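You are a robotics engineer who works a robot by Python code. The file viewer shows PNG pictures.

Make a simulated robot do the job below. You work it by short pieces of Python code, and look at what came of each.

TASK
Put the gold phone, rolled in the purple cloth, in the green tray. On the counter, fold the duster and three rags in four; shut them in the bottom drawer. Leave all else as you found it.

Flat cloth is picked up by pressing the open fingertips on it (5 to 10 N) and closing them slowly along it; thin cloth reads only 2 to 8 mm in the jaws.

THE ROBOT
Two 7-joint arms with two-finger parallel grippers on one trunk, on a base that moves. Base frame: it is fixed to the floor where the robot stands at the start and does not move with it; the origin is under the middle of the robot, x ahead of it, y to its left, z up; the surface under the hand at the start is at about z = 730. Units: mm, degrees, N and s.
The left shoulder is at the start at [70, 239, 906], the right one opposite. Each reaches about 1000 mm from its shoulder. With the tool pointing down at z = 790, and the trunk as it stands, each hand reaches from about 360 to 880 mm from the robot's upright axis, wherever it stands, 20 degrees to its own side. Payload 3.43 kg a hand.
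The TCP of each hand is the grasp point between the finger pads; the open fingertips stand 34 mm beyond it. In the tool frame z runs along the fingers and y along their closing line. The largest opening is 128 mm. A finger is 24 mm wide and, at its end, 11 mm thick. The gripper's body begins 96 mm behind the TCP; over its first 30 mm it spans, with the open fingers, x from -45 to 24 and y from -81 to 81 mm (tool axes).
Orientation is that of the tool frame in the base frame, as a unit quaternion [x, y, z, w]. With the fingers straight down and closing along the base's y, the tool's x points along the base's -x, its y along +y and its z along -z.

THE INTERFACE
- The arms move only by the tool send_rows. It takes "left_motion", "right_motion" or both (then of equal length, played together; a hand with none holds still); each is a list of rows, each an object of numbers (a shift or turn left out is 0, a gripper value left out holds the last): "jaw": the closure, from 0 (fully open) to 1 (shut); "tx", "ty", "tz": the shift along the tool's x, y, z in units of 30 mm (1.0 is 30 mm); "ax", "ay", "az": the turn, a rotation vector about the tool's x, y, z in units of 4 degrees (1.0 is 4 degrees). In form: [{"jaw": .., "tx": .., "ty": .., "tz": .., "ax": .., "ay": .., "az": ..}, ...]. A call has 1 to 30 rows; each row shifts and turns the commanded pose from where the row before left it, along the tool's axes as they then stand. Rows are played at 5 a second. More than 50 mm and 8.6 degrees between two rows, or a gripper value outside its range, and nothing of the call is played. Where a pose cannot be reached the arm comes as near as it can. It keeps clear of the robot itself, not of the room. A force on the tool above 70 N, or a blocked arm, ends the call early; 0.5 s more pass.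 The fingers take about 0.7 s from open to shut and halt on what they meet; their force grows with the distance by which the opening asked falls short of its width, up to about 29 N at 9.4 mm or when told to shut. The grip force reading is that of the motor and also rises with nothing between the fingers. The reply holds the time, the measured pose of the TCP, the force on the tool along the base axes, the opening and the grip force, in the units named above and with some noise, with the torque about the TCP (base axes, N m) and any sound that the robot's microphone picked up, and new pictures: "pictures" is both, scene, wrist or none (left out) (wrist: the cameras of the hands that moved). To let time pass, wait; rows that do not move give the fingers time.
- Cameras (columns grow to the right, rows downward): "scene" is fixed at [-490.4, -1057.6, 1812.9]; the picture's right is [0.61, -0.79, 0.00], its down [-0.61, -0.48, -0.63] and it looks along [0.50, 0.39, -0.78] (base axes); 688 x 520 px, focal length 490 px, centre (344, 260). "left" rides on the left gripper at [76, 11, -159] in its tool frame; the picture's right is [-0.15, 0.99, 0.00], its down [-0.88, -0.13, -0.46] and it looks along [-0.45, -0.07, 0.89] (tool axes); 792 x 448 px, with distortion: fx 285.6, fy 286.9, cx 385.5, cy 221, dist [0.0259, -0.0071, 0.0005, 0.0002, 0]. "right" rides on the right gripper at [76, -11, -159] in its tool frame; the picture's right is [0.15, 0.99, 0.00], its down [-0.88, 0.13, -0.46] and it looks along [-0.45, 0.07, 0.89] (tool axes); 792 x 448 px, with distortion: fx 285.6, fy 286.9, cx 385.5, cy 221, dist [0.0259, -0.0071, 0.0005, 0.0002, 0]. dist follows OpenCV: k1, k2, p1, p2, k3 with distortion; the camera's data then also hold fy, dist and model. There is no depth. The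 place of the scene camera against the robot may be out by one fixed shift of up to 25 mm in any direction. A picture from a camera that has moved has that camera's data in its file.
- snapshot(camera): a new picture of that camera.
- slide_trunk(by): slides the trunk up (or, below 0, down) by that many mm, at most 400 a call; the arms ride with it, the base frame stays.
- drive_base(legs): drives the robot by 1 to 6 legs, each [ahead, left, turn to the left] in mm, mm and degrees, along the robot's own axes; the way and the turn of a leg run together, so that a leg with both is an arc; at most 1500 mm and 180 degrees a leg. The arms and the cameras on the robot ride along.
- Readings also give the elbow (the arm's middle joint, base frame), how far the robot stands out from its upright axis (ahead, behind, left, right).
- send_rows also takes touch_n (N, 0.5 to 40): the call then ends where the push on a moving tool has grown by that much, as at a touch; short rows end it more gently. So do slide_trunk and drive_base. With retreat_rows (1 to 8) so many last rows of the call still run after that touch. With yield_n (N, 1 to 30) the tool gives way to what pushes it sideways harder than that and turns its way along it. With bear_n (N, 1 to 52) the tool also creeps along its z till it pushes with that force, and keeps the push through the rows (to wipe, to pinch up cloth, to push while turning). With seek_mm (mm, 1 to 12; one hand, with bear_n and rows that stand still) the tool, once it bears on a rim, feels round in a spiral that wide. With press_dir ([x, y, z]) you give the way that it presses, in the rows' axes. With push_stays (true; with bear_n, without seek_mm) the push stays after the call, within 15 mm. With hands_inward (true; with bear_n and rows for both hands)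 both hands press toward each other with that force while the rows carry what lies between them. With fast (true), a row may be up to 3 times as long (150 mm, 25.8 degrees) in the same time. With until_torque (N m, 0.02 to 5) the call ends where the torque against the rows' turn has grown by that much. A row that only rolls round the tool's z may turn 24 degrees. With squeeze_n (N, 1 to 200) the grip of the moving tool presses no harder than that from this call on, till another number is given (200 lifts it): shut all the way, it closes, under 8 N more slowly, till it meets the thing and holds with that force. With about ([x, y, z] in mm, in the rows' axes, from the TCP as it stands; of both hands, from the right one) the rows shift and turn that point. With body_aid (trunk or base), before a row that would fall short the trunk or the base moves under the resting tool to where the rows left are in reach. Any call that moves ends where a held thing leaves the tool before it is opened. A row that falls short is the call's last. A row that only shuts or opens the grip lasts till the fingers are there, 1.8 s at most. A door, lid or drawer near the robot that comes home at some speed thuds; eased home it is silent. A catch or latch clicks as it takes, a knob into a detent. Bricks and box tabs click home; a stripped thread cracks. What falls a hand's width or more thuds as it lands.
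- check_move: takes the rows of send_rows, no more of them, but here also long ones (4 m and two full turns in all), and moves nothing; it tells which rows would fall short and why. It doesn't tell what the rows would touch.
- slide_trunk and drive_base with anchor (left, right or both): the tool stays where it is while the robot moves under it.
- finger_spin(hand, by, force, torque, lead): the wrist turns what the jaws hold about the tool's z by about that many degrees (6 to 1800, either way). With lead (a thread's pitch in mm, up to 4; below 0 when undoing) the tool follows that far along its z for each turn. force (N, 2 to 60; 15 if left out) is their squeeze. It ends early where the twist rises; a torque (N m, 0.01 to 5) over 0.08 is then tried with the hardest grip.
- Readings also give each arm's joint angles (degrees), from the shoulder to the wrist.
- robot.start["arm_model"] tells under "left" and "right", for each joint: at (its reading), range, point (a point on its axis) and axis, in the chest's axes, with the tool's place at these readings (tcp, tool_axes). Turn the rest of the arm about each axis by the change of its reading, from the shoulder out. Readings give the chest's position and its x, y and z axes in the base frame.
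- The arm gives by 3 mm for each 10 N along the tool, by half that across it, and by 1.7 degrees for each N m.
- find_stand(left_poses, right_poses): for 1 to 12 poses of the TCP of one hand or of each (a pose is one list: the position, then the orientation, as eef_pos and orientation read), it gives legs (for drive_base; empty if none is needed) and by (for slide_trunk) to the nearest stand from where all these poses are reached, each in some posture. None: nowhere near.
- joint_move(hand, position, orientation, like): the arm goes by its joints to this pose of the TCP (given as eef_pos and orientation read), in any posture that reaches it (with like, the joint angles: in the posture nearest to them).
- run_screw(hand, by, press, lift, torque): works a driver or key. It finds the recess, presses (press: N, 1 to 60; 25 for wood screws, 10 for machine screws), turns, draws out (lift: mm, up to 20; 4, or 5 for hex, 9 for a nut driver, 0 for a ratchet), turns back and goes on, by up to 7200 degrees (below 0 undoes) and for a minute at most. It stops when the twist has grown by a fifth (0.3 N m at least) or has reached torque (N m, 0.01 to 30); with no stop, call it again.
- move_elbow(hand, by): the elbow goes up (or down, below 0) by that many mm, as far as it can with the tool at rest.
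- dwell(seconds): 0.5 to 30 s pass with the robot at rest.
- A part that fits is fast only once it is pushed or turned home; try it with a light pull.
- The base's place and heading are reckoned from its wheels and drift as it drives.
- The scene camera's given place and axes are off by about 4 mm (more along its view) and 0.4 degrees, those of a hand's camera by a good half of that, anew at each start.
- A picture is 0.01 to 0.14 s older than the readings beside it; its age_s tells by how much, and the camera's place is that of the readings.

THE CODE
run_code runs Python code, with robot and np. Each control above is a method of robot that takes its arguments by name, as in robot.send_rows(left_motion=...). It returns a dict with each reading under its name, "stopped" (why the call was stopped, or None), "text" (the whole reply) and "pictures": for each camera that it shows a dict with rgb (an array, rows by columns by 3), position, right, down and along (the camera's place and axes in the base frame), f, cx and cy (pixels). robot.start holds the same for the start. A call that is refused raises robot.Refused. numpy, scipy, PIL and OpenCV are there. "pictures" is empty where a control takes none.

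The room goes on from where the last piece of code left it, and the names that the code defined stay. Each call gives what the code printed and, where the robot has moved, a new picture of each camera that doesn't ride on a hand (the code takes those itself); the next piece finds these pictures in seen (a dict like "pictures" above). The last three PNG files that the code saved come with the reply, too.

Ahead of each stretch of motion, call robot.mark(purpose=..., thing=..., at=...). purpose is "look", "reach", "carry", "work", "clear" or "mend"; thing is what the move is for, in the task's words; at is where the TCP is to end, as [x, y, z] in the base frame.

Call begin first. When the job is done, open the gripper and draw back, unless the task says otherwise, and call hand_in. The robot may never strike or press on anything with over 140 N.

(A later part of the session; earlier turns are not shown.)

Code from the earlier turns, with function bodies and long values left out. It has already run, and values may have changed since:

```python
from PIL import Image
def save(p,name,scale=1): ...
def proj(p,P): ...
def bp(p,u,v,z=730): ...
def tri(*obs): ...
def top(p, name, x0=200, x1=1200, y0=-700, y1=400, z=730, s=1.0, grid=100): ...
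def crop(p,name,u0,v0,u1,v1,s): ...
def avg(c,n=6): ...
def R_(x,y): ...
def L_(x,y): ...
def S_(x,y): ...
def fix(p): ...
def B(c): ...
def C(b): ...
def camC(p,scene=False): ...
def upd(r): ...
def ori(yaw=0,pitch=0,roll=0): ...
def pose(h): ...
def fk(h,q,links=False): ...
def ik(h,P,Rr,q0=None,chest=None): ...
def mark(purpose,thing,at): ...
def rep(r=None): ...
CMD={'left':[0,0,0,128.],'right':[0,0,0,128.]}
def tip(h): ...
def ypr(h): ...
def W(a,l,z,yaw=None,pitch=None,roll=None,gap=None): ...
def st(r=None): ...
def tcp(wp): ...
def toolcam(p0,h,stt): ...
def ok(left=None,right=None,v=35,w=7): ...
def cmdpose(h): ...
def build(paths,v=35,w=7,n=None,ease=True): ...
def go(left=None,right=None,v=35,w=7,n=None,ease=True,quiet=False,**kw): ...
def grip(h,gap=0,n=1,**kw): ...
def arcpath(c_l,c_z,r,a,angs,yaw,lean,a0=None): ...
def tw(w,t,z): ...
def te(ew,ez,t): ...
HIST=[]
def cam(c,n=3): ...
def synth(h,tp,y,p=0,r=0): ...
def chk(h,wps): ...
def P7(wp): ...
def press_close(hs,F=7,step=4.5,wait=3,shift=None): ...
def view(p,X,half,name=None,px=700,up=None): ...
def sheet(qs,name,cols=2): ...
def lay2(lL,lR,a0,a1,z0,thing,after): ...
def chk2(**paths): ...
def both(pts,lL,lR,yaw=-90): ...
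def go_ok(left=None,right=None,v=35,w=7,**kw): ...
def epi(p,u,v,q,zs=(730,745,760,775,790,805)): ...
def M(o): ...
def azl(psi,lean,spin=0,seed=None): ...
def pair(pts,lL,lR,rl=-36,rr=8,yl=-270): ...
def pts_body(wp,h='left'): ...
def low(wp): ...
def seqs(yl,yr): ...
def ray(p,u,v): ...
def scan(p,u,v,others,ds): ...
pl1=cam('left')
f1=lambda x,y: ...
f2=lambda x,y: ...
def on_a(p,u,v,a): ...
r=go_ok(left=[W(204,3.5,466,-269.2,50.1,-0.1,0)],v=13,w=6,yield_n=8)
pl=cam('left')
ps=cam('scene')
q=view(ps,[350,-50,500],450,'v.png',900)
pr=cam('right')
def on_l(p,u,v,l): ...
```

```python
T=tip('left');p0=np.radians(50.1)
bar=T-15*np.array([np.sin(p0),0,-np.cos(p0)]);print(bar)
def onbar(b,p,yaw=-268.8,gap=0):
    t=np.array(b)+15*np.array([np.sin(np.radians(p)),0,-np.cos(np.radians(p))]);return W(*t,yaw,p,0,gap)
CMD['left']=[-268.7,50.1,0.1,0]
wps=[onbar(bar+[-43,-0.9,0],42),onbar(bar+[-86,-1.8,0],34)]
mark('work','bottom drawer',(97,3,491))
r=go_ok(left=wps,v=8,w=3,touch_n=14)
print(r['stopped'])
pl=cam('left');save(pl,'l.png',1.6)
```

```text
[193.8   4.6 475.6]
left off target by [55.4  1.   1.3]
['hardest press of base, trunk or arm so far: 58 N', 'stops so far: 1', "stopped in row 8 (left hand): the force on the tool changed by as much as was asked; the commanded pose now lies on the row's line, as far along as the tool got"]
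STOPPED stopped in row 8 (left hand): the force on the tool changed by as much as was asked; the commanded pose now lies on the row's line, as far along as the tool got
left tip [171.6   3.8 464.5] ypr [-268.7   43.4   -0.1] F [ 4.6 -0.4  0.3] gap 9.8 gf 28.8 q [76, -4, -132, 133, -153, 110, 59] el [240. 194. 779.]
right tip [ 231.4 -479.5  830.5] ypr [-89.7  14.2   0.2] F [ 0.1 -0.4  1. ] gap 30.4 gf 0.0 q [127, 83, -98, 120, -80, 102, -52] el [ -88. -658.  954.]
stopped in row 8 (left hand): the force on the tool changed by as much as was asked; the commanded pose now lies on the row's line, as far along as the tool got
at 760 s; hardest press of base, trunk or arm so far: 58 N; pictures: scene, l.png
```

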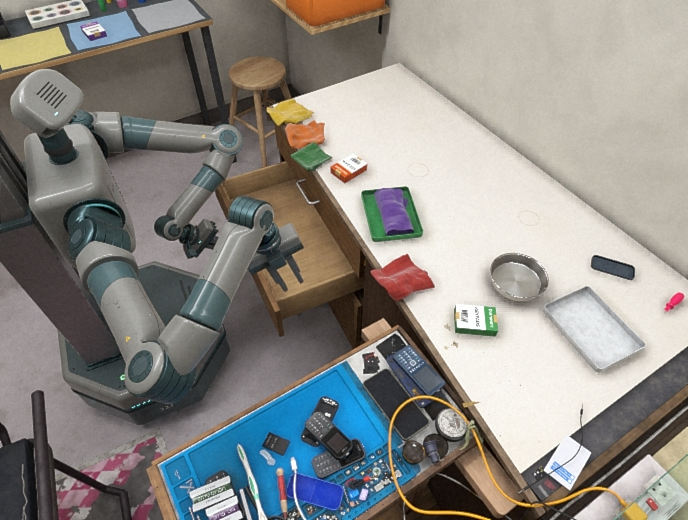

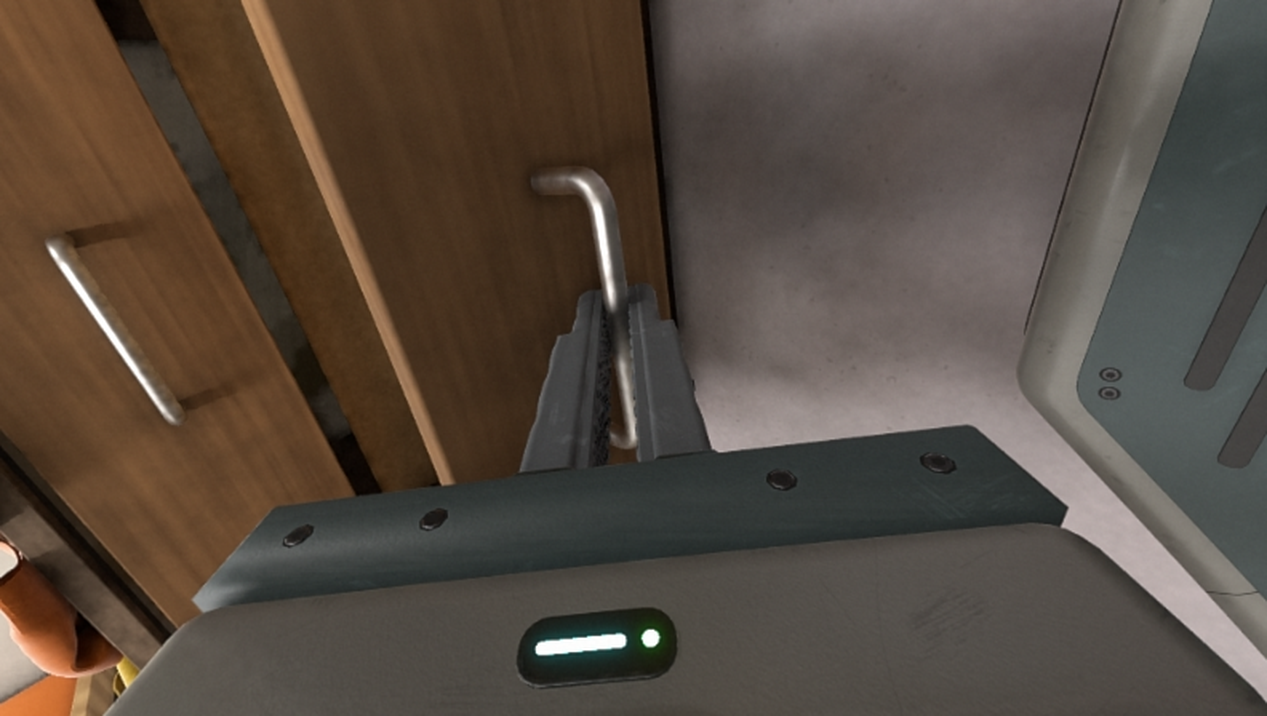

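```python
BAR=tip('left')-15*np.array([np.sin(np.radians(43.4)),0,-np.cos(np.radians(43.4))]);print(BAR)
CMD['left']=[-268.7,43.4,0,9.8]
mark('clear','bottom drawer handle',(230,70,735))
grip('left',26,1)
wl=[W(141,4,497,-269,43,0,26),W(140,15,590,-270,33,0,36),W(240,70,705,-270,22,0,50)]
wr=[W(250,-480,828,-90,17,0,34),W(290,-490,815,-90,28,0,42),W(345,-500,800,-90,40,0,52)]
print(chk2(left=wl,right=wr))
r=go_ok(left=wl,right=wr,v=28,w=6)
pl=cam('left');save(pl,'l.png',1.6)
pr=cam('right');save(pr,'r.png',1.6)
ps=cam('scene');q=view(ps,[350,-50,500],450,'v.png',900)
```

```text
[161.3   3.8 475.4]
left gap 25.7 gf 0.0 None
left hand would fall short: row 2, 3 (row 2: joint 4 at its end (1 is at the shoulder); short by 50.0 mm and 5.0 degrees; another posture of the arm reaches the last pose; with body_aid the robot looks for a place from which the rows are in reach)
left hand would fall short: row 5, 6, 7, 8, 9, 10, 11 (row 5: joint 4 at its end (1 is at the shoulder); short by 20.0 mm and 2.0 degrees; another posture of the arm reaches the last pose; with body_aid the robot looks for a place from which the rows are in reach)
Traceback (most recent call last):
  File "code201", line 8, in <module>
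    r=go_ok(left=wl,right=wr,v=28,w=6)
  File "code90", line 3, in go_ok
    if not ok(left=left,right=right,v=v,w=w): raise RuntimeError('not in reach')
                                              ^^^^^^^^^^^^^^^^^^^^^^^^^^^^^^^^^^
RuntimeError: not in reach
at 760 s; hardest press of base, trunk or arm so far: 58 N; pictures: scene
```

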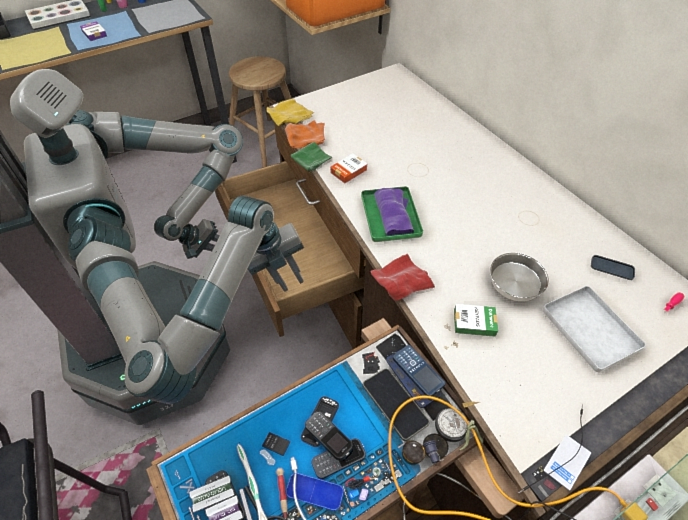

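```python
wl=[W(148,4,490,-269,33,0,26),W(140,0,530,-270,15,0,26),W(155,0,595,-270,4,0,34),W(215,25,660,-270,8,0,44),W(275,80,715,-270,18,0,52)]
print(chk2(left=wl,right=None or wr+[wr[-1]]*2))
wr=[W(236,-479,830,-90,15,0,31),W(250,-480,828,-90,18,0,34),W(275,-486,820,-90,25,0,40),W(310,-494,810,-90,33,0,46),W(345,-500,800,-90,40,0,52)]
r=go_ok(left=wl,right=wr,v=28,w=6)
pl=cam('left');save(pl,'l.png',1.6)
pr=cam('right');save(pr,'r.png',1.6)
ps=cam('scene');q=view(ps,[350,-50,500],450,'v.png',900)
```

```text
every row is in reach
['hardest press of base, trunk or arm so far: 58 N', 'stops so far: 1']
left tip [274.6  80.4 715.5] ypr [-270.3   18.2   -0.4] F [ 1.2 -0.4 -0.4] gap 51.7 gf 0.0 q [107, 28, -98, 129, -96, 84, 11] el [ 207.  418. 1021.]
right tip [ 345.2 -500.4  799.8] ypr [-90.   39.9   0. ] F [-1.4 -2.1  1.1] gap 51.4 gf 0.0 q [119, 88, -102, 122, -104, 71, -53] el [-114. -664.  924.]
at 765 s; hardest press of base, trunk or arm so far: 58 N; pictures: scene, l.png, r.png, v.png
```

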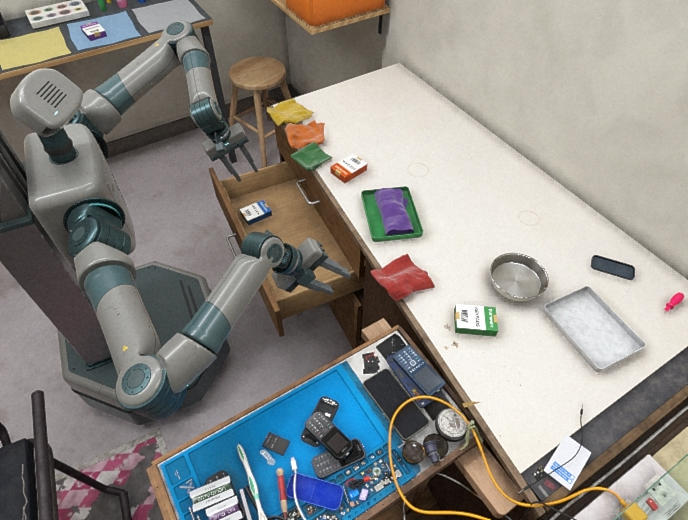

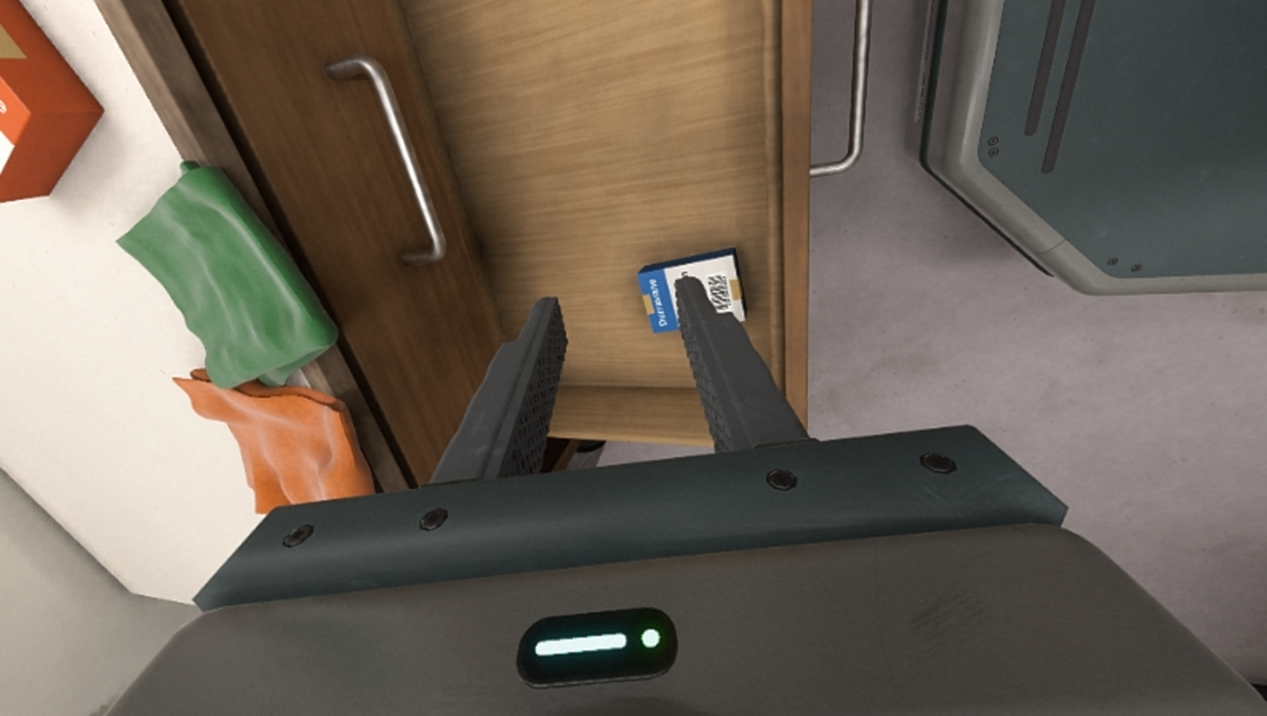

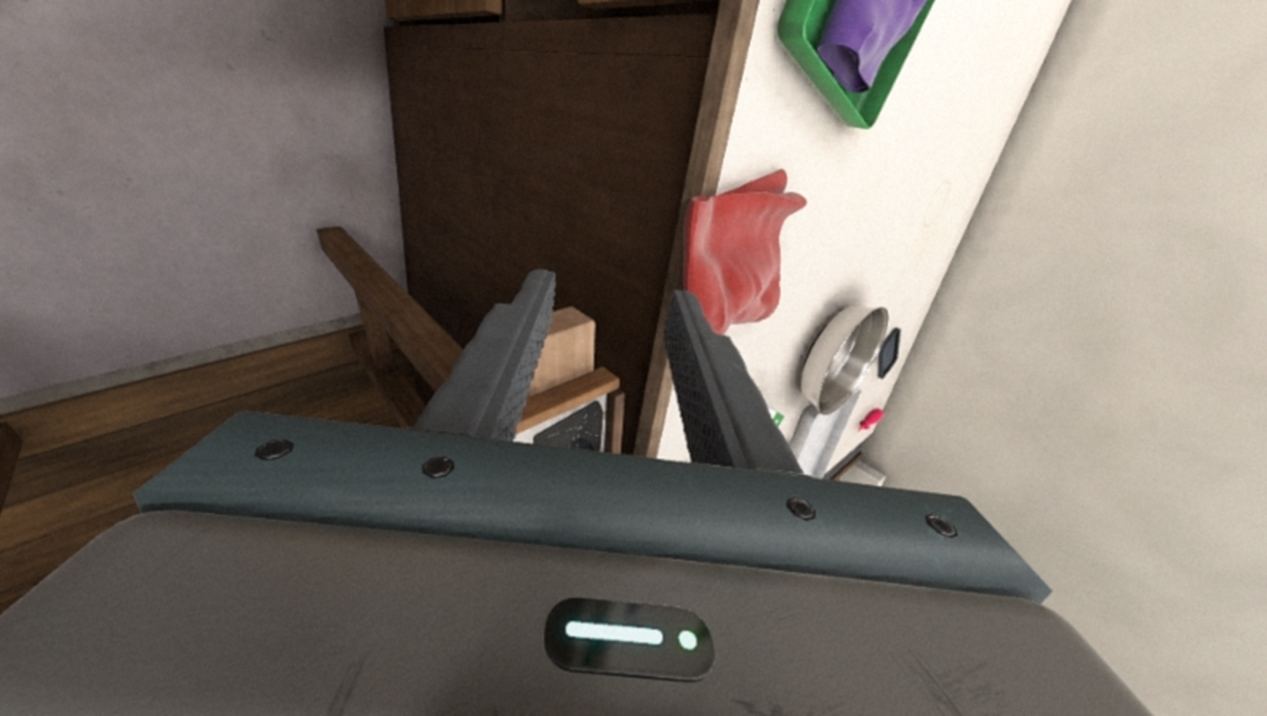

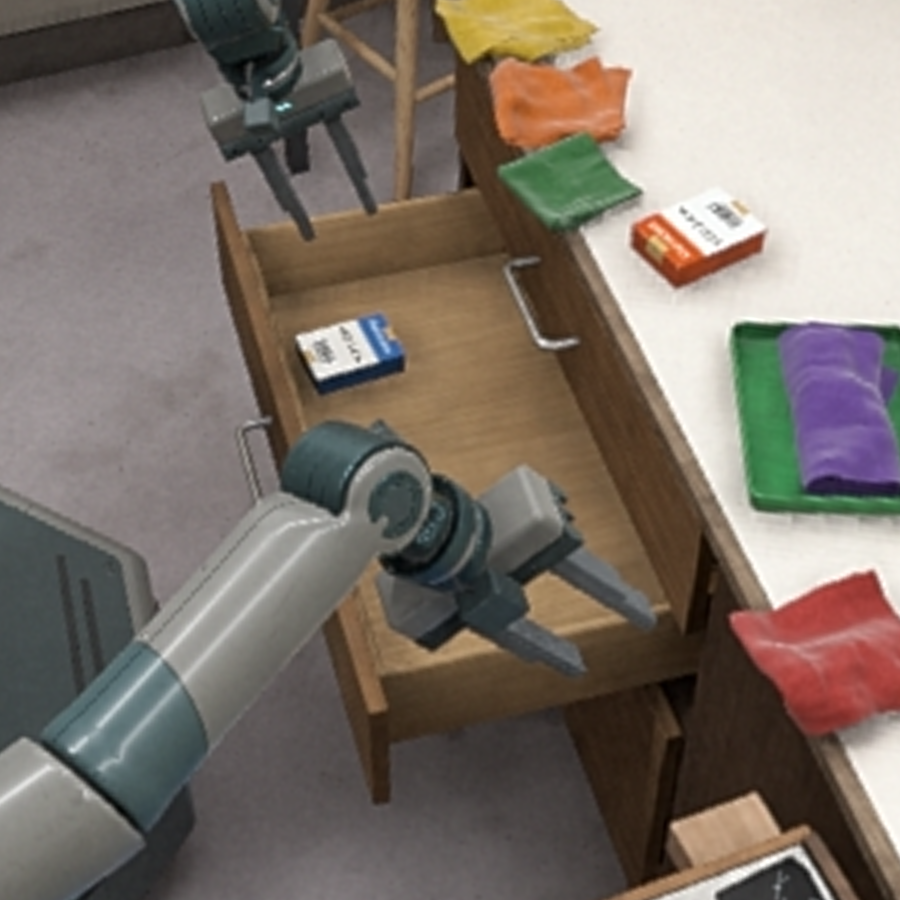

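```python
L=lambda x,y:(pl,x/1.6,y/1.6)
hl=tri(L(438,257),(pl1,432/1.6,388/1.6));hr=tri(L(372,66),(pl1,345/1.6,178/1.6));print(hl,hr)
print(proj(q,hl[0]),'seen',(507,266),proj(q,hr[0]),'seen',(542,344))
print(proj(q,tip('left')),proj(q,tip('right')))
crop(pl,'l.png',330,130,530,290,6)
crop(q,'v.png',190,160,560,420,3)
```

```text
(array([440.6,  68.1, 629.1]), [1.8250706106413659, 2.0461245276151896]) (array([439.2, -49. , 631. ]), [2.4656768228587134, 2.8439897785131847])
[504.4 260. ] seen (507, 266) [539.1 337.5] seen (542, 344)
[335.6 215.1] [617.1 618.5]
at 765 s; hardest press of base, trunk or arm so far: 58 N; pictures: l.png, v.png
```

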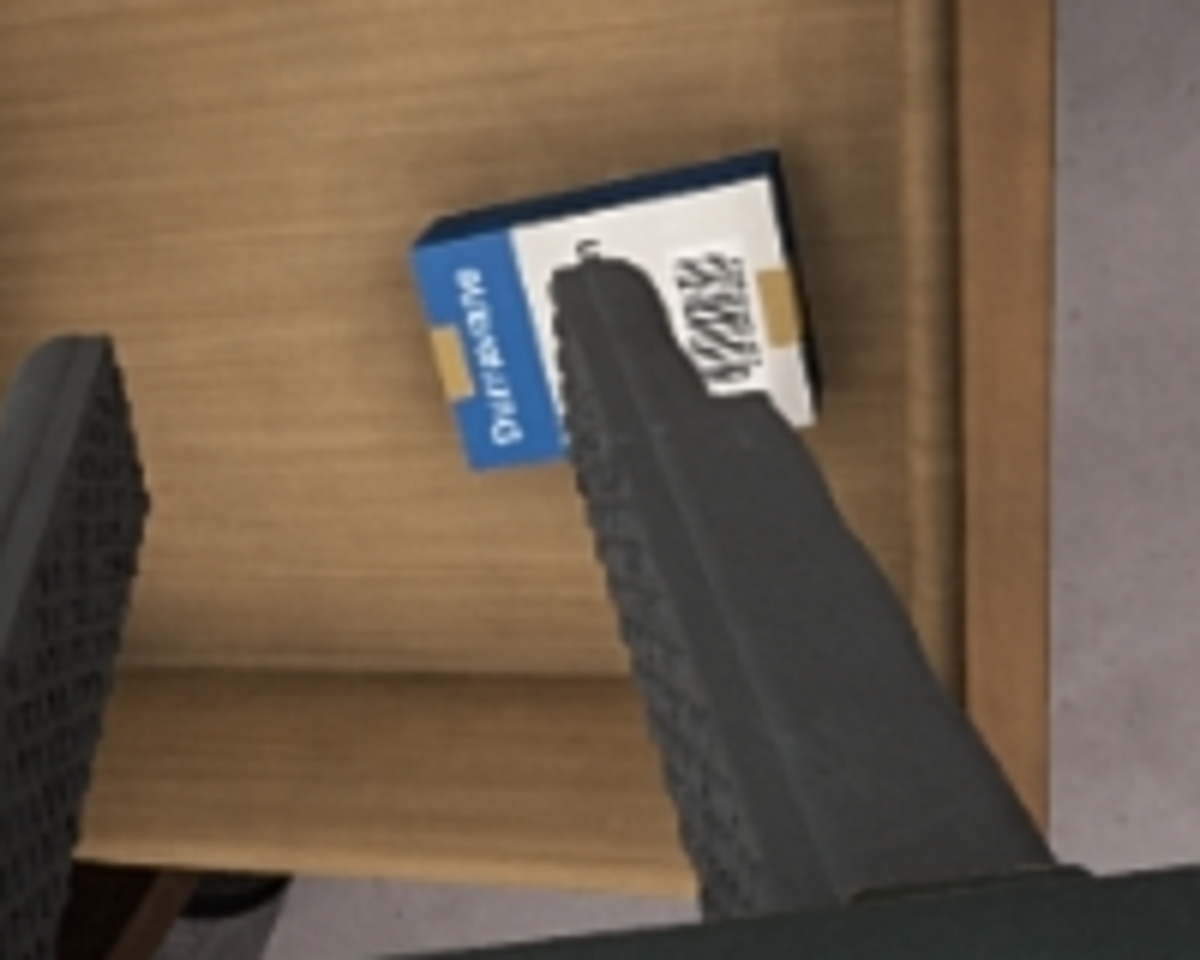

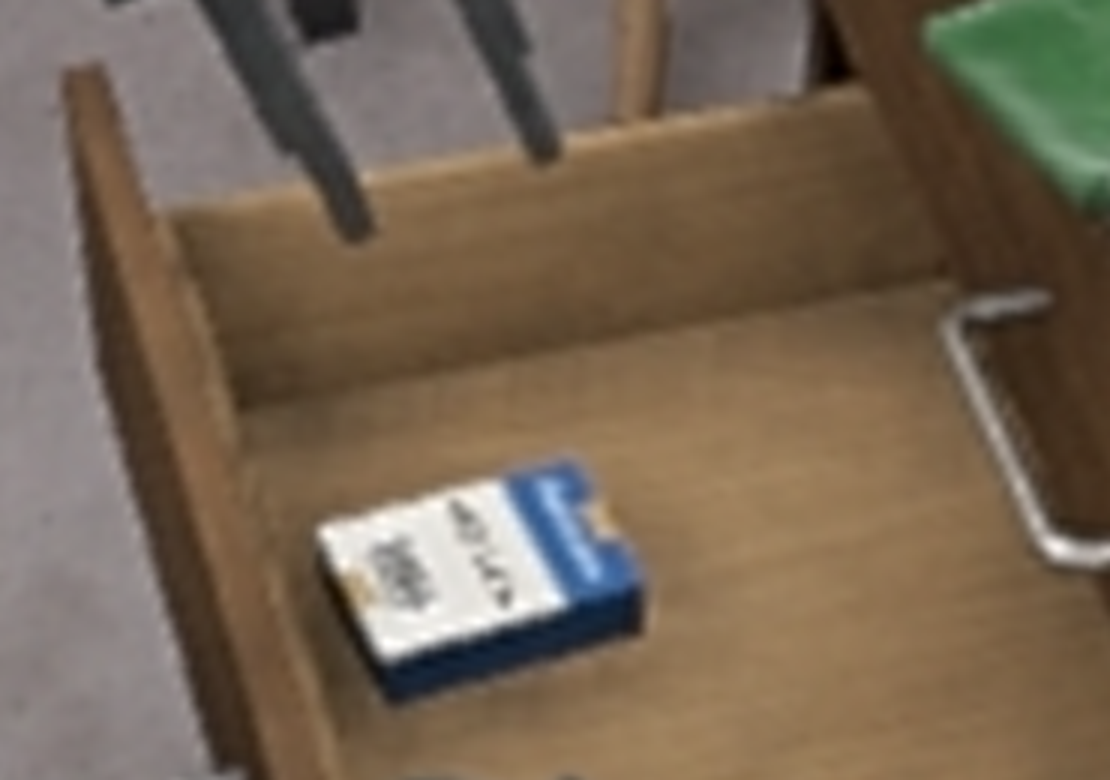

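```python
Lc=lambda x,y:(pl,330+x/6-.5,130+y/6-.5)
Qc=lambda x,y:(q,190+x/3-.5-3.5,160+y/3-.5-5)
for n,a,b in [('top near-right',Lc(768,178),Qc(383,662)),('top far-right',Lc(412,248),Qc(642,575)),('top far-left',Lc(473,470),Qc(580,457)),('top near-left',Lc(813,425),Qc(317,530)),('bot near-right',Lc(778,148),Qc(392,706)),('bot far-right',Lc(440,216),Qc(645,632))]:
    print(n,tri(a,b))
for z in (400,410,420,430):
    print(z,'floor/left wall',bp(*Lc(350,670),z),bp(*Qc(600,345),z),'front floor',bp(*Lc(905,100),z),bp(*Lc(912,600),z))
for z in (510,520,530,540):
    print(z,'left wall top',bp(*Lc(400,862),z),bp(*Qc(480,160),z),'inner front top',bp(*Lc(905,100),z),'right wall top',bp(q,382-3.5,675-5,z),bp(q,668-3.5,603-5,z))
print('front top',bp(*Lc(962,100),554),bp(*Lc(1053,100),554),bp(q,370-3.5,714-5,554),bp(q,387-3.5,710-5,554),bp(q,212-3.5,184-5,554))
top(pl,'t.png',150,550,-150,400,420,2,50)
```

```text
top near-right (array([250.7, 131.2, 457.2]), [0.606866844938592, 0.7891587830310093])
top far-right (array([347.9, 143.5, 462. ]), [0.7759927423401899, 1.2130949775681854])
top far-left (array([341. , 212.6, 459. ]), [1.542811415005888, 2.4695911814096503])
top near-left (array([241. , 196.2, 465. ]), [0.3746308633757564, 0.4754167797282422])
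bot near-right (array([251.3, 129.6, 435.8]), [0.12420930348888892, 0.22191963926167566])
bot far-right (array([348.3, 144.1, 432.1]), [0.8742605822717974, 1.4155733847342262])
400 floor/left wall [412.2 320.1 400. ] [381.4 336.1 400. ] front floor [220.6 128.6 400. ] [218.9 285.7 400. ]
410 floor/left wall [408.  313.7 410. ] [378.9 325.3 410. ] front floor [220.3 126.1 410. ] [218.6 280.  410. ]
420 floor/left wall [403.8 307.3 420. ] [376.3 314.4 420. ] front floor [219.9 123.6 420. ] [218.3 274.3 420. ]
430 floor/left wall [399.6 300.9 430. ] [373.8 303.5 430. ] front floor [219.6 121.  430. ] [218.  268.6 430. ]
510 left wall top [360.5 316.6 510. ] [336.  329.8 510. ] inner front top [216.8 100.7 510. ] right wall top [ 214.1 -296.9  510. ] [ 487.5 -290.9  510. ]
520 left wall top [356.4 308.4 520. ] [333.6 318.1 520. ] inner front top [216.4  98.2 520. ] right wall top [ 212.6 -303.8  520. ] [ 483.9 -297.8  520. ]
530 left wall top [352.3 300.3 530. ] [331.2 306.3 530. ] inner front top [216.1  95.6 530. ] right wall top [ 211.2 -310.7  530. ] [ 480.3 -304.8  530. ]
540 left wall top [348.3 292.2 540. ] [328.8 294.5 540. ] inner front top [215.7  93.1 540. ] right wall top [ 209.7 -317.6  540. ] [ 476.8 -311.8  540. ]
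front top [205.2  90.3 554. ] [189.5  91.6 554. ] [ 188.  -363.2  554. ] [ 202.8 -363.3  554. ] [189.7 368.3 554. ]
at 765 s; hardest press of base, trunk or arm so far: 58 N; pictures: t.png
```

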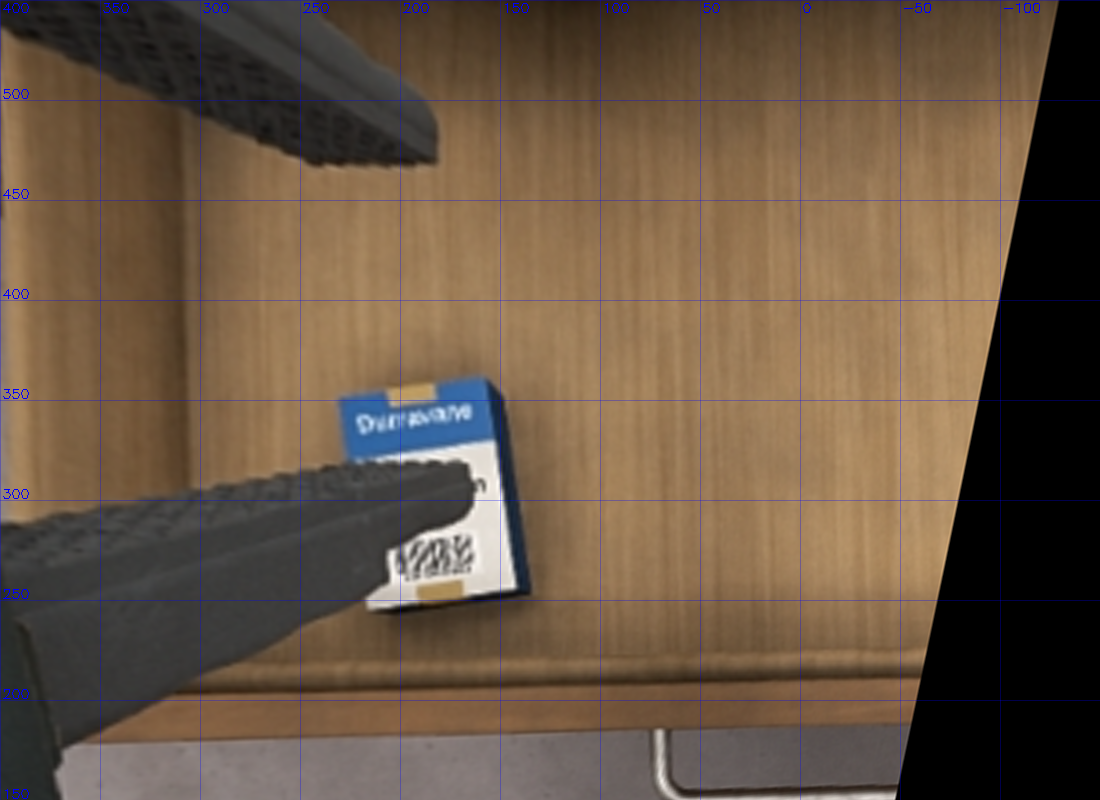

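```python
mark('reach','yellow duster and red rag',(447,300,757))
wl=[W(325,200,760,-270,38,0,58),W(395,300,768,-270,56,0,60)]
wr=[W(375,-503,785,-90,48,0,56),W(405,-505,765,-90,56,0,60)]
r=go_ok(left=wl,right=wr,v=30,w=6)
pl0=pl;pr0=pr
pl=cam('left');save(pl,'l.png',1.6)
pr=cam('right');save(pr,'r.png',1.6)
ps=cam('scene');q=view(ps,[480,220,740],200,'v.png',900)
```

```text
['hardest press of base, trunk or arm so far: 58 N', 'stops so far: 1']
left tip [394.2 300.3 768. ] ypr [-269.6   56.1    0.6] F [ 0.  -0.8  0.3] gap 60.8 gf 0.1 q [105, 63, -105, 139, -144, 74, -4] el [ 44. 613. 955.]
right tip [ 405.6 -504.8  765.5] ypr [-90.   55.8   0.1] F [-2.2 -2.2  1.6] gap 60.5 gf 0.1 q [110, 89, -108, 122, -127, 48, -41] el [-118. -664.  910.]
at 768 s; hardest press of base, trunk or arm so far: 58 N; pictures: scene, l.png, r.png, v.png
```

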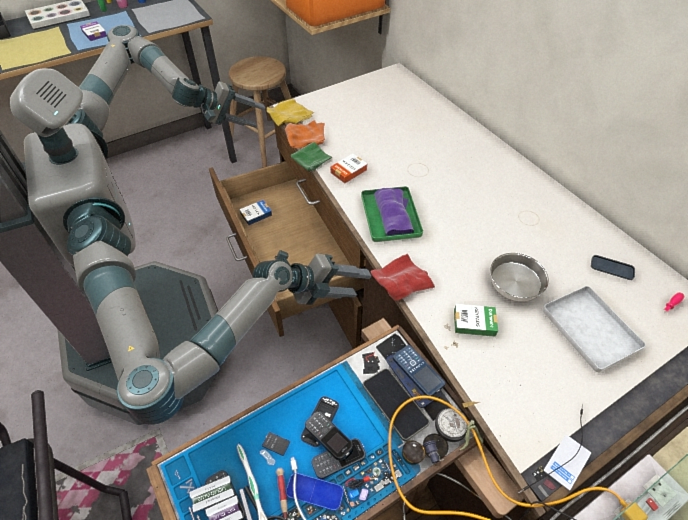

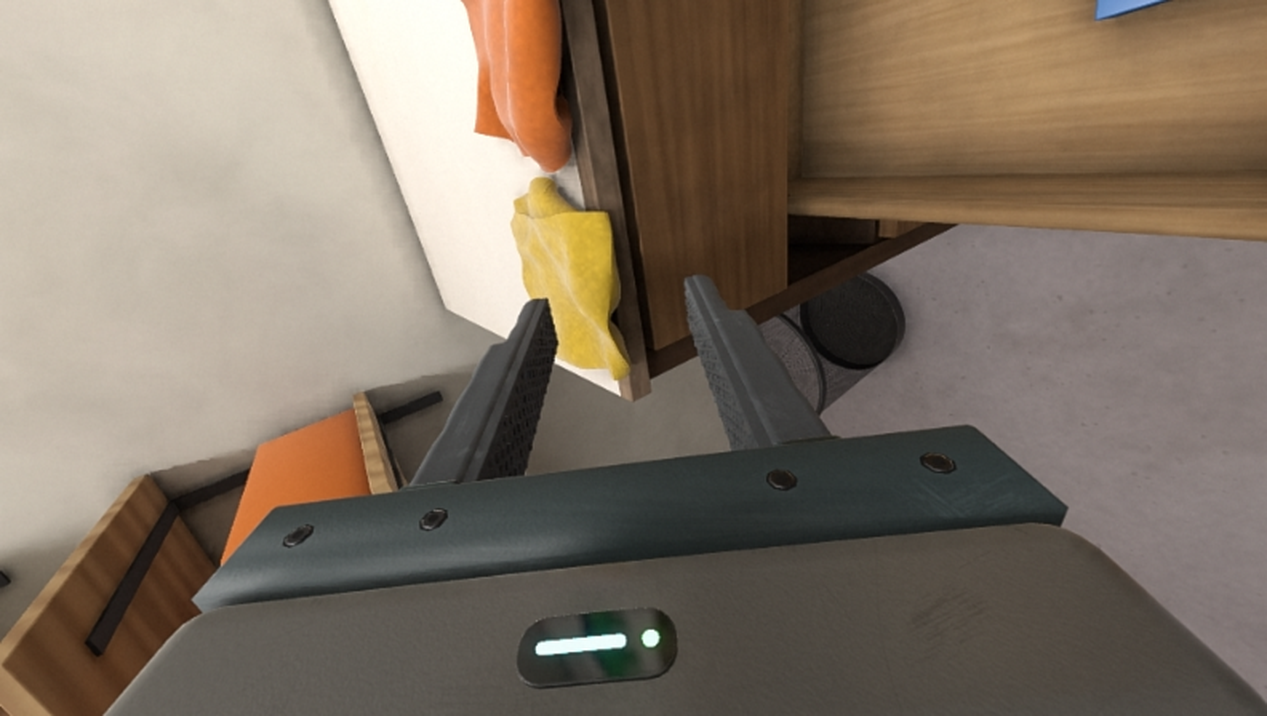

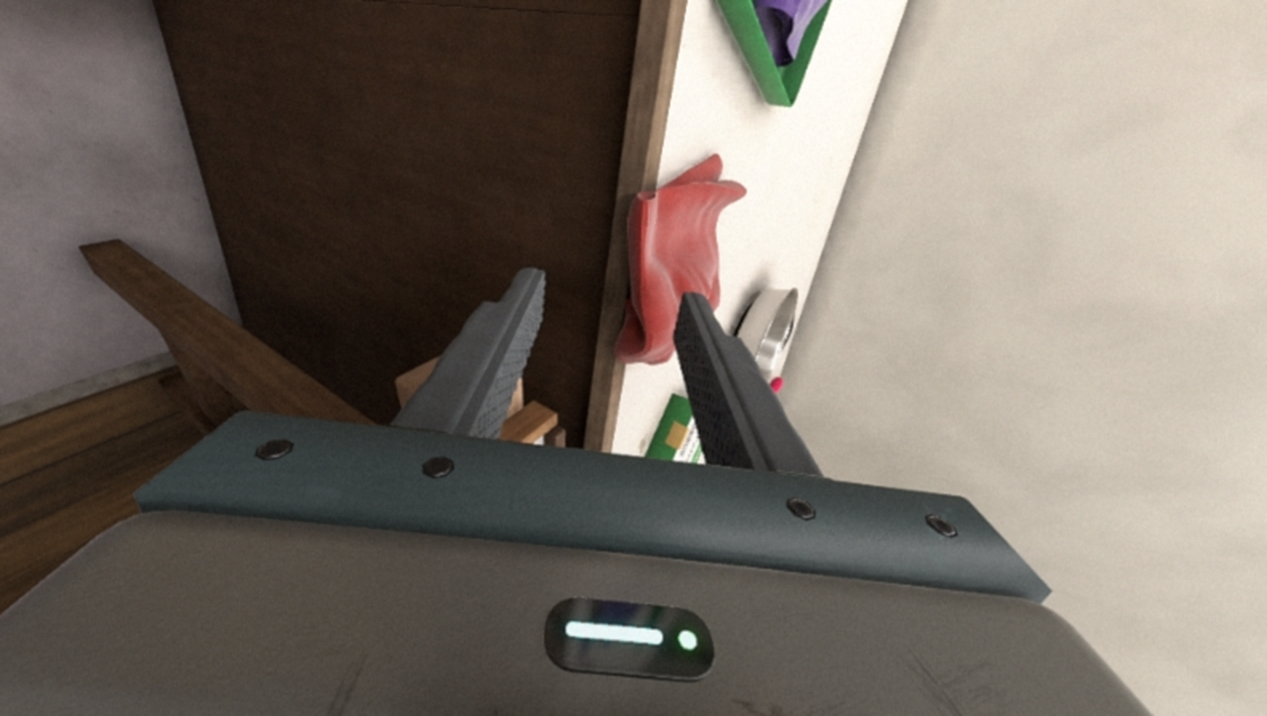

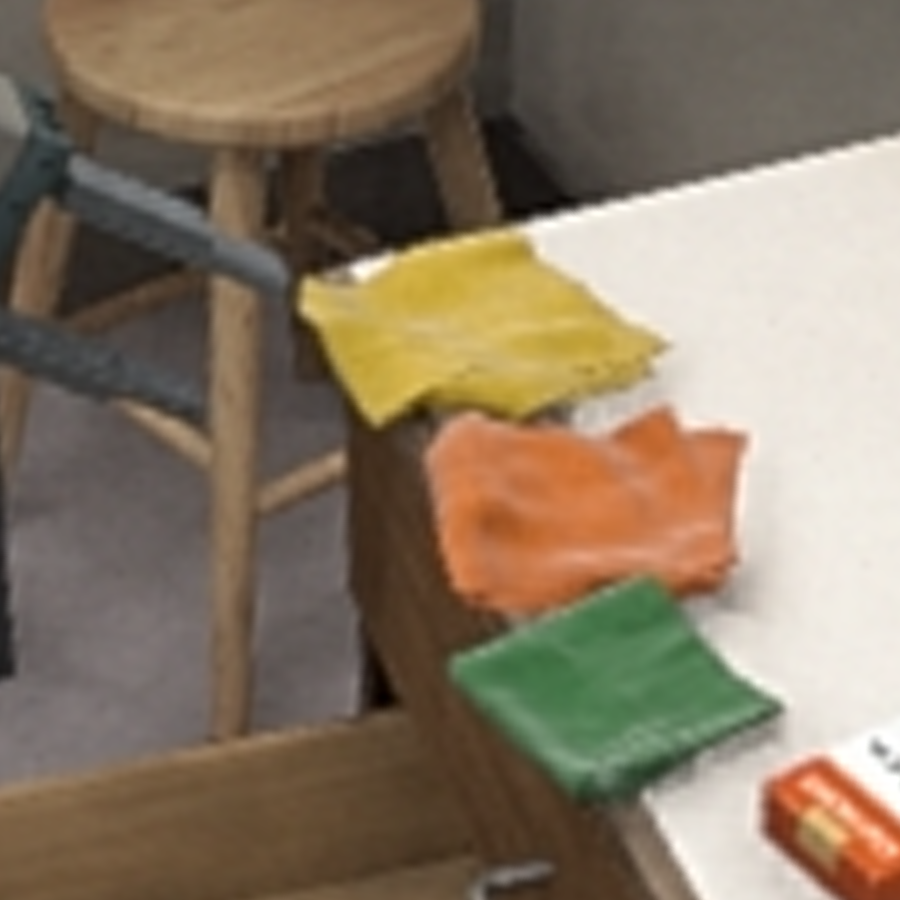

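```python
L=lambda x,y:(pl,x/1.6,y/1.6);Rr=lambda x,y:(pr,x/1.6,y/1.6)
print('edge L white',bp(*L(578,170)),bp(*L(620,392)),'outer',bp(*L(594,170)),bp(*L(634,400)))
print('edge R white',bp(*Rr(660,170)),bp(*Rr(624,380)),'outer',bp(*Rr(643,170)),bp(*Rr(611,380)))
off=np.array([9,10])
print('yellow corner closed',tri(L(627,374),(q,*(np.array([301,283])-off))),' open',tri(L(606,212),(q,*(np.array([376,425])-off))))
print('red closed corner',tri(Rr(645,196),(pr0,698/1.6,199/1.6)))
a=view(pl,[470,300,745],90,None,700);b=view(pr,[470,-515,745],90,None,700)
Image.fromarray(np.hstack([a['rgb'],b['rgb']])).save('v.png')
for z in(735,745,755):
    print(z,'Y',[np.round(bp(*L(x,y),z)).tolist() for x,y in[(609,212),(613,255),(620,290),(612,325),(628,368)]])
    print(z,'R',[np.round(bp(*Rr(x,y),z)).tolist() for x,y in[(634,198),(628,230),(631,290),(617,345)]])
print([ (i,h['name'],np.round(h['position']).tolist()) for i,h in enumerate(HIST)][-70:])
```

```text
edge L white [477.7 245.  730. ] [473.  394.4 730. ] outer [459.8 245.  730. ] [455.4 393.1 730. ]
edge R white [ 498.1 -454.6  730. ] [ 499.5 -599.2  730. ] outer [ 478.5 -454.7  730. ] [ 480.7 -591.5  730. ]
yellow corner closed (array([450.7, 370.5, 739.8]), [4.984149129271173, 10.90676591131848])  open (array([455.8, 267.8, 730.3]), [1.555720604388201, 2.9840552821164414])
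red closed corner (array([ 457.2, -464.7,  746.1]), [0.4445122096912893, 0.3607887277616664])
735 Y [[443.0, 265.0, 735.0], [445.0, 289.0, 735.0], [444.0, 309.0, 735.0], [460.0, 336.0, 735.0], [448.0, 363.0, 735.0]]
735 R [[465.0, -468.0, 735.0], [464.0, -485.0, 735.0], [479.0, -523.0, 735.0], [473.0, -560.0, 735.0]]
745 Y [[426.0, 262.0, 745.0], [429.0, 284.0, 745.0], [427.0, 302.0, 745.0], [442.0, 327.0, 745.0], [432.0, 352.0, 745.0]]
745 R [[449.0, -465.0, 745.0], [448.0, -481.0, 745.0], [461.0, -516.0, 745.0], [455.0, -550.0, 745.0]]
755 Y [[410.0, 258.0, 755.0], [412.0, 278.0, 755.0], [411.0, 296.0, 755.0], [424.0, 318.0, 755.0], [415.0, 341.0, 755.0]]
755 R [[432.0, -463.0, 755.0], [431.0, -477.0, 755.0], [443.0, -510.0, 755.0], [438.0, -540.0, 755.0]]
[(204, 'right', [739.0, 44.0, 1205.0]), (205, 'scene', [27.0, -1188.0, 1800.0]), (206, 'left', [814.0, 330.0, 1022.0]), (207, 'right', [786.0, -20.0, 1187.0]), (208, 'scene', [27.0, -1188.0, 1800.0]), (209, 'left', [666.0, 343.0, 903.0]), (210, 'right', [648.0, 6.0, 1024.0]), (211, 'scene', [27.0, -1188.0, 1800.0]), (212, 'left', [717.0, 281.0, 1005.0]), (213, 'right', [732.0, 61.0, 1006.0]), (214, 'scene', [27.0, -1188.0, 1800.0]), (215, 'left', [694.0, 138.0, 969.0]), (216, 'right', [709.0, 70.0, 968.0]), (217, 'left', [690.0, 138.0, 925.0]), (218, 'right', [708.0, 70.0, 924.0]), (219, 'left', [744.0, 169.0, 1037.0]), (220, 'right', [746.0, 72.0, 1039.0]), (221, 'scene', [27.0, -1188.0, 1800.0]), (222, 'left', [562.0, 167.0, 882.0]), (223, 'right', [566.0, 76.0, 884.0]), (224, 'scene', [27.0, -1188.0, 1800.0]), (225, 'left', [625.0, 168.0, 960.0]), (226, 'right', [627.0, 74.0, 963.0]), (227, 'scene', [27.0, -1188.0, 1800.0]), (228, 'left', [764.0, 167.0, 996.0]), (229, 'right', [767.0, 76.0, 998.0]), (230, 'scene',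 [27.0, -1188.0, 1800.0]), (231, 'left', [806.0, 172.0, 938.0]), (232, 'right', [808.0, 66.0, 939.0]), (233, 'scene', [27.0, -1188.0, 1800.0]), (234, 'right', [829.0, 127.0, 986.0]), (235, 'scene', [27.0, -1188.0, 1800.0]), (236, 'right', [841.0, 128.0, 931.0]), (237, 'scene', [27.0, -1188.0, 1800.0]), (238, 'scene', [27.0, -1188.0, 1800.0]), (239, 'scene', [27.0, -1188.0, 1800.0]), (240, 'left', [244.0, 272.0, 1072.0]), (241, 'right', [455.0, -129.0, 1068.0]), (242, 'scene', [27.0, -1188.0, 1800.0]), (243, 'right', [455.0, -129.0, 1068.0]), (244, 'scene', [27.0, -1188.0, 1800.0]), (245, 'right', [455.0, -129.0, 1068.0]), (246, 'left', [244.0, 272.0, 1072.0]), (247, 'scene', [27.0, -1188.0, 1800.0]), (248, 'right', [435.0, -449.0, 1121.0]), (249, 'scene', [27.0, -1188.0, 1800.0]), (250, 'right', [641.0, -445.0, 1120.0]), (251, 'scene', [27.0, -1188.0, 1800.0]), (252, 'right', [526.0, -439.0, 1005.0]), (253, 'scene', [27.0, -1188.0, 1800.0]), (254, 'right', [399.0, -435.0, 954.0]), (255, 'scene', [27.0, -1188.0, 1800.0]), (256, 'right', [353.0, -423.0, 899.0]), (257, 'scene', [27.0, -1188.0, 1800.0]), (258, 'right', [385.0, -406.0, 1016.0]), (259, 'left', [181.0, -57.0, 679.0]), (260, 'scene', [26.0, -1188.0, 1800.0]), (261, 'left', [243.0, -77.0, 625.0]), (262, 'left', [299.0, -69.0, 582.0]), (263, 'left', [250.0, -69.0, 582.0]), (264, 'left', [51.0, -75.0, 582.0]), (265, 'scene', [26.0, -1188.0, 1800.0]), (266, 'right', [177.0, -407.0, 1016.0]), (267, 'left', [32.0, -75.0, 598.0]), (268, 'left', [203.0, 3.0, 896.0]), (269, 'right', [216.0, -427.0, 943.0]), (270, 'scene', [26.0, -1188.0, 1800.0]), (271, 'left', [228.0, 221.0, 866.0]), (272, 'right', [242.0, -431.0, 868.0]), (273, 'scene', [26.0, -1188.0, 1800.0])]
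at 768 s; hardest press of base, trunk or arm so far: 58 N; pictures: v.png
```

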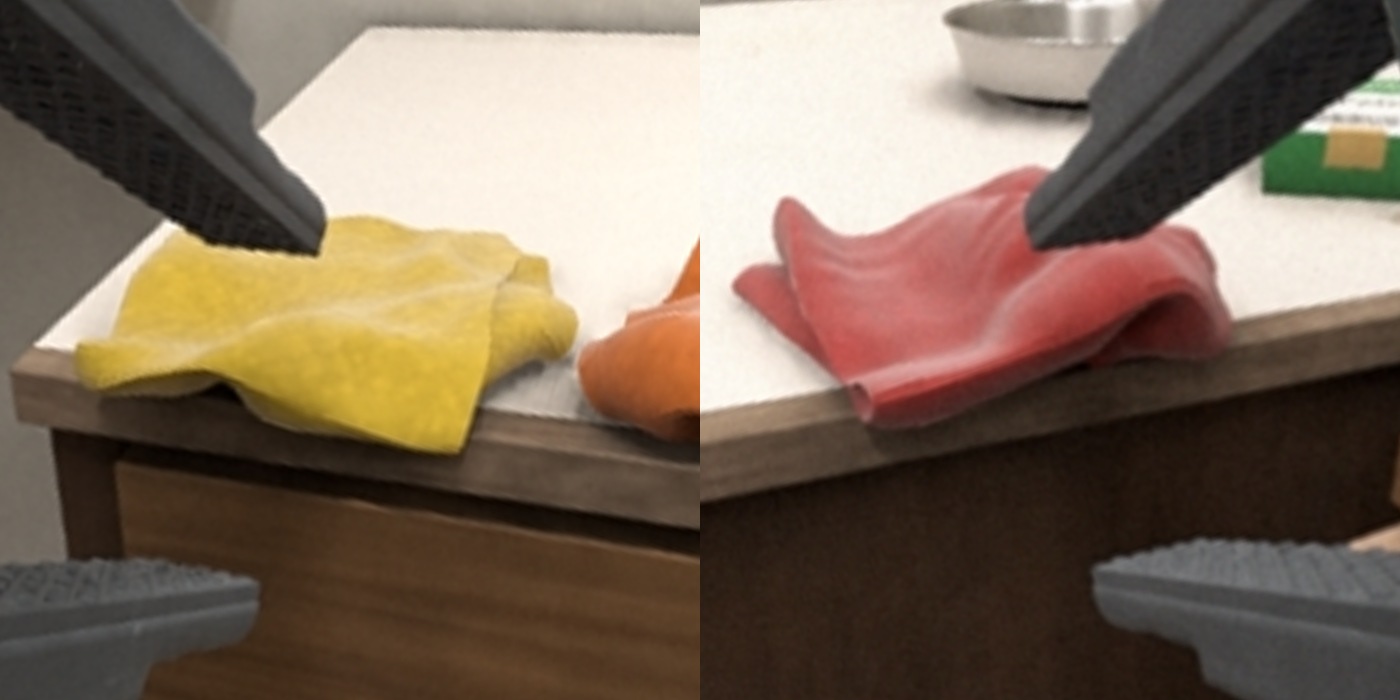

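```python
c=[]
for i,h in enumerate(HIST):
    if h['name']=='scene': continue
    X=np.array([510,310,740.]);uv=proj(h,X);d=np.linalg.norm(X-h['position'])
    if 20<uv[0]<770 and 10<uv[1]<290 and d<480 and i>120:
        px=h['rgb'][int(uv[1]),int(uv[0])].astype(int)
        if px[0]>px[2]+50 and px[1]>px[2]+40: c.append(i)
print([(i,HIST[i]['name'],np.round(HIST[i]['position']).tolist()) for i in c])
sel=c[-8:]
ims=[view(HIST[i],[510,310,740],110,None,450)['rgb'] for i in sel]
while len(ims)<8: ims.append(np.zeros_like(ims[0]))
Image.fromarray(np.vstack([np.hstack(ims[:4]),np.hstack(ims[4:])])).save('v.png');print(sel)
crop(pl,'l.png',300,95,410,245,8)
```

```text
[(143, 'left', [652.0, 326.0, 989.0]), (145, 'left', [641.0, 325.0, 925.0]), (152, 'right', [711.0, 181.0, 1043.0]), (154, 'left', [582.0, 458.0, 1073.0]), (155, 'left', [582.0, 458.0, 1073.0]), (156, 'right', [711.0, 181.0, 1043.0]), (159, 'left', [582.0, 458.0, 1073.0]), (163, 'left', [582.0, 458.0, 1073.0]), (231, 'left', [806.0, 172.0, 938.0]), (240, 'left', [244.0, 272.0, 1072.0]), (246, 'left', [244.0, 272.0, 1072.0]), (271, 'left', [228.0, 221.0, 866.0])]
[155, 156, 159, 163, 231, 240, 246, 271]
at 768 s; hardest press of base, trunk or arm so far: 58 N; pictures: v.png, l.png
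```

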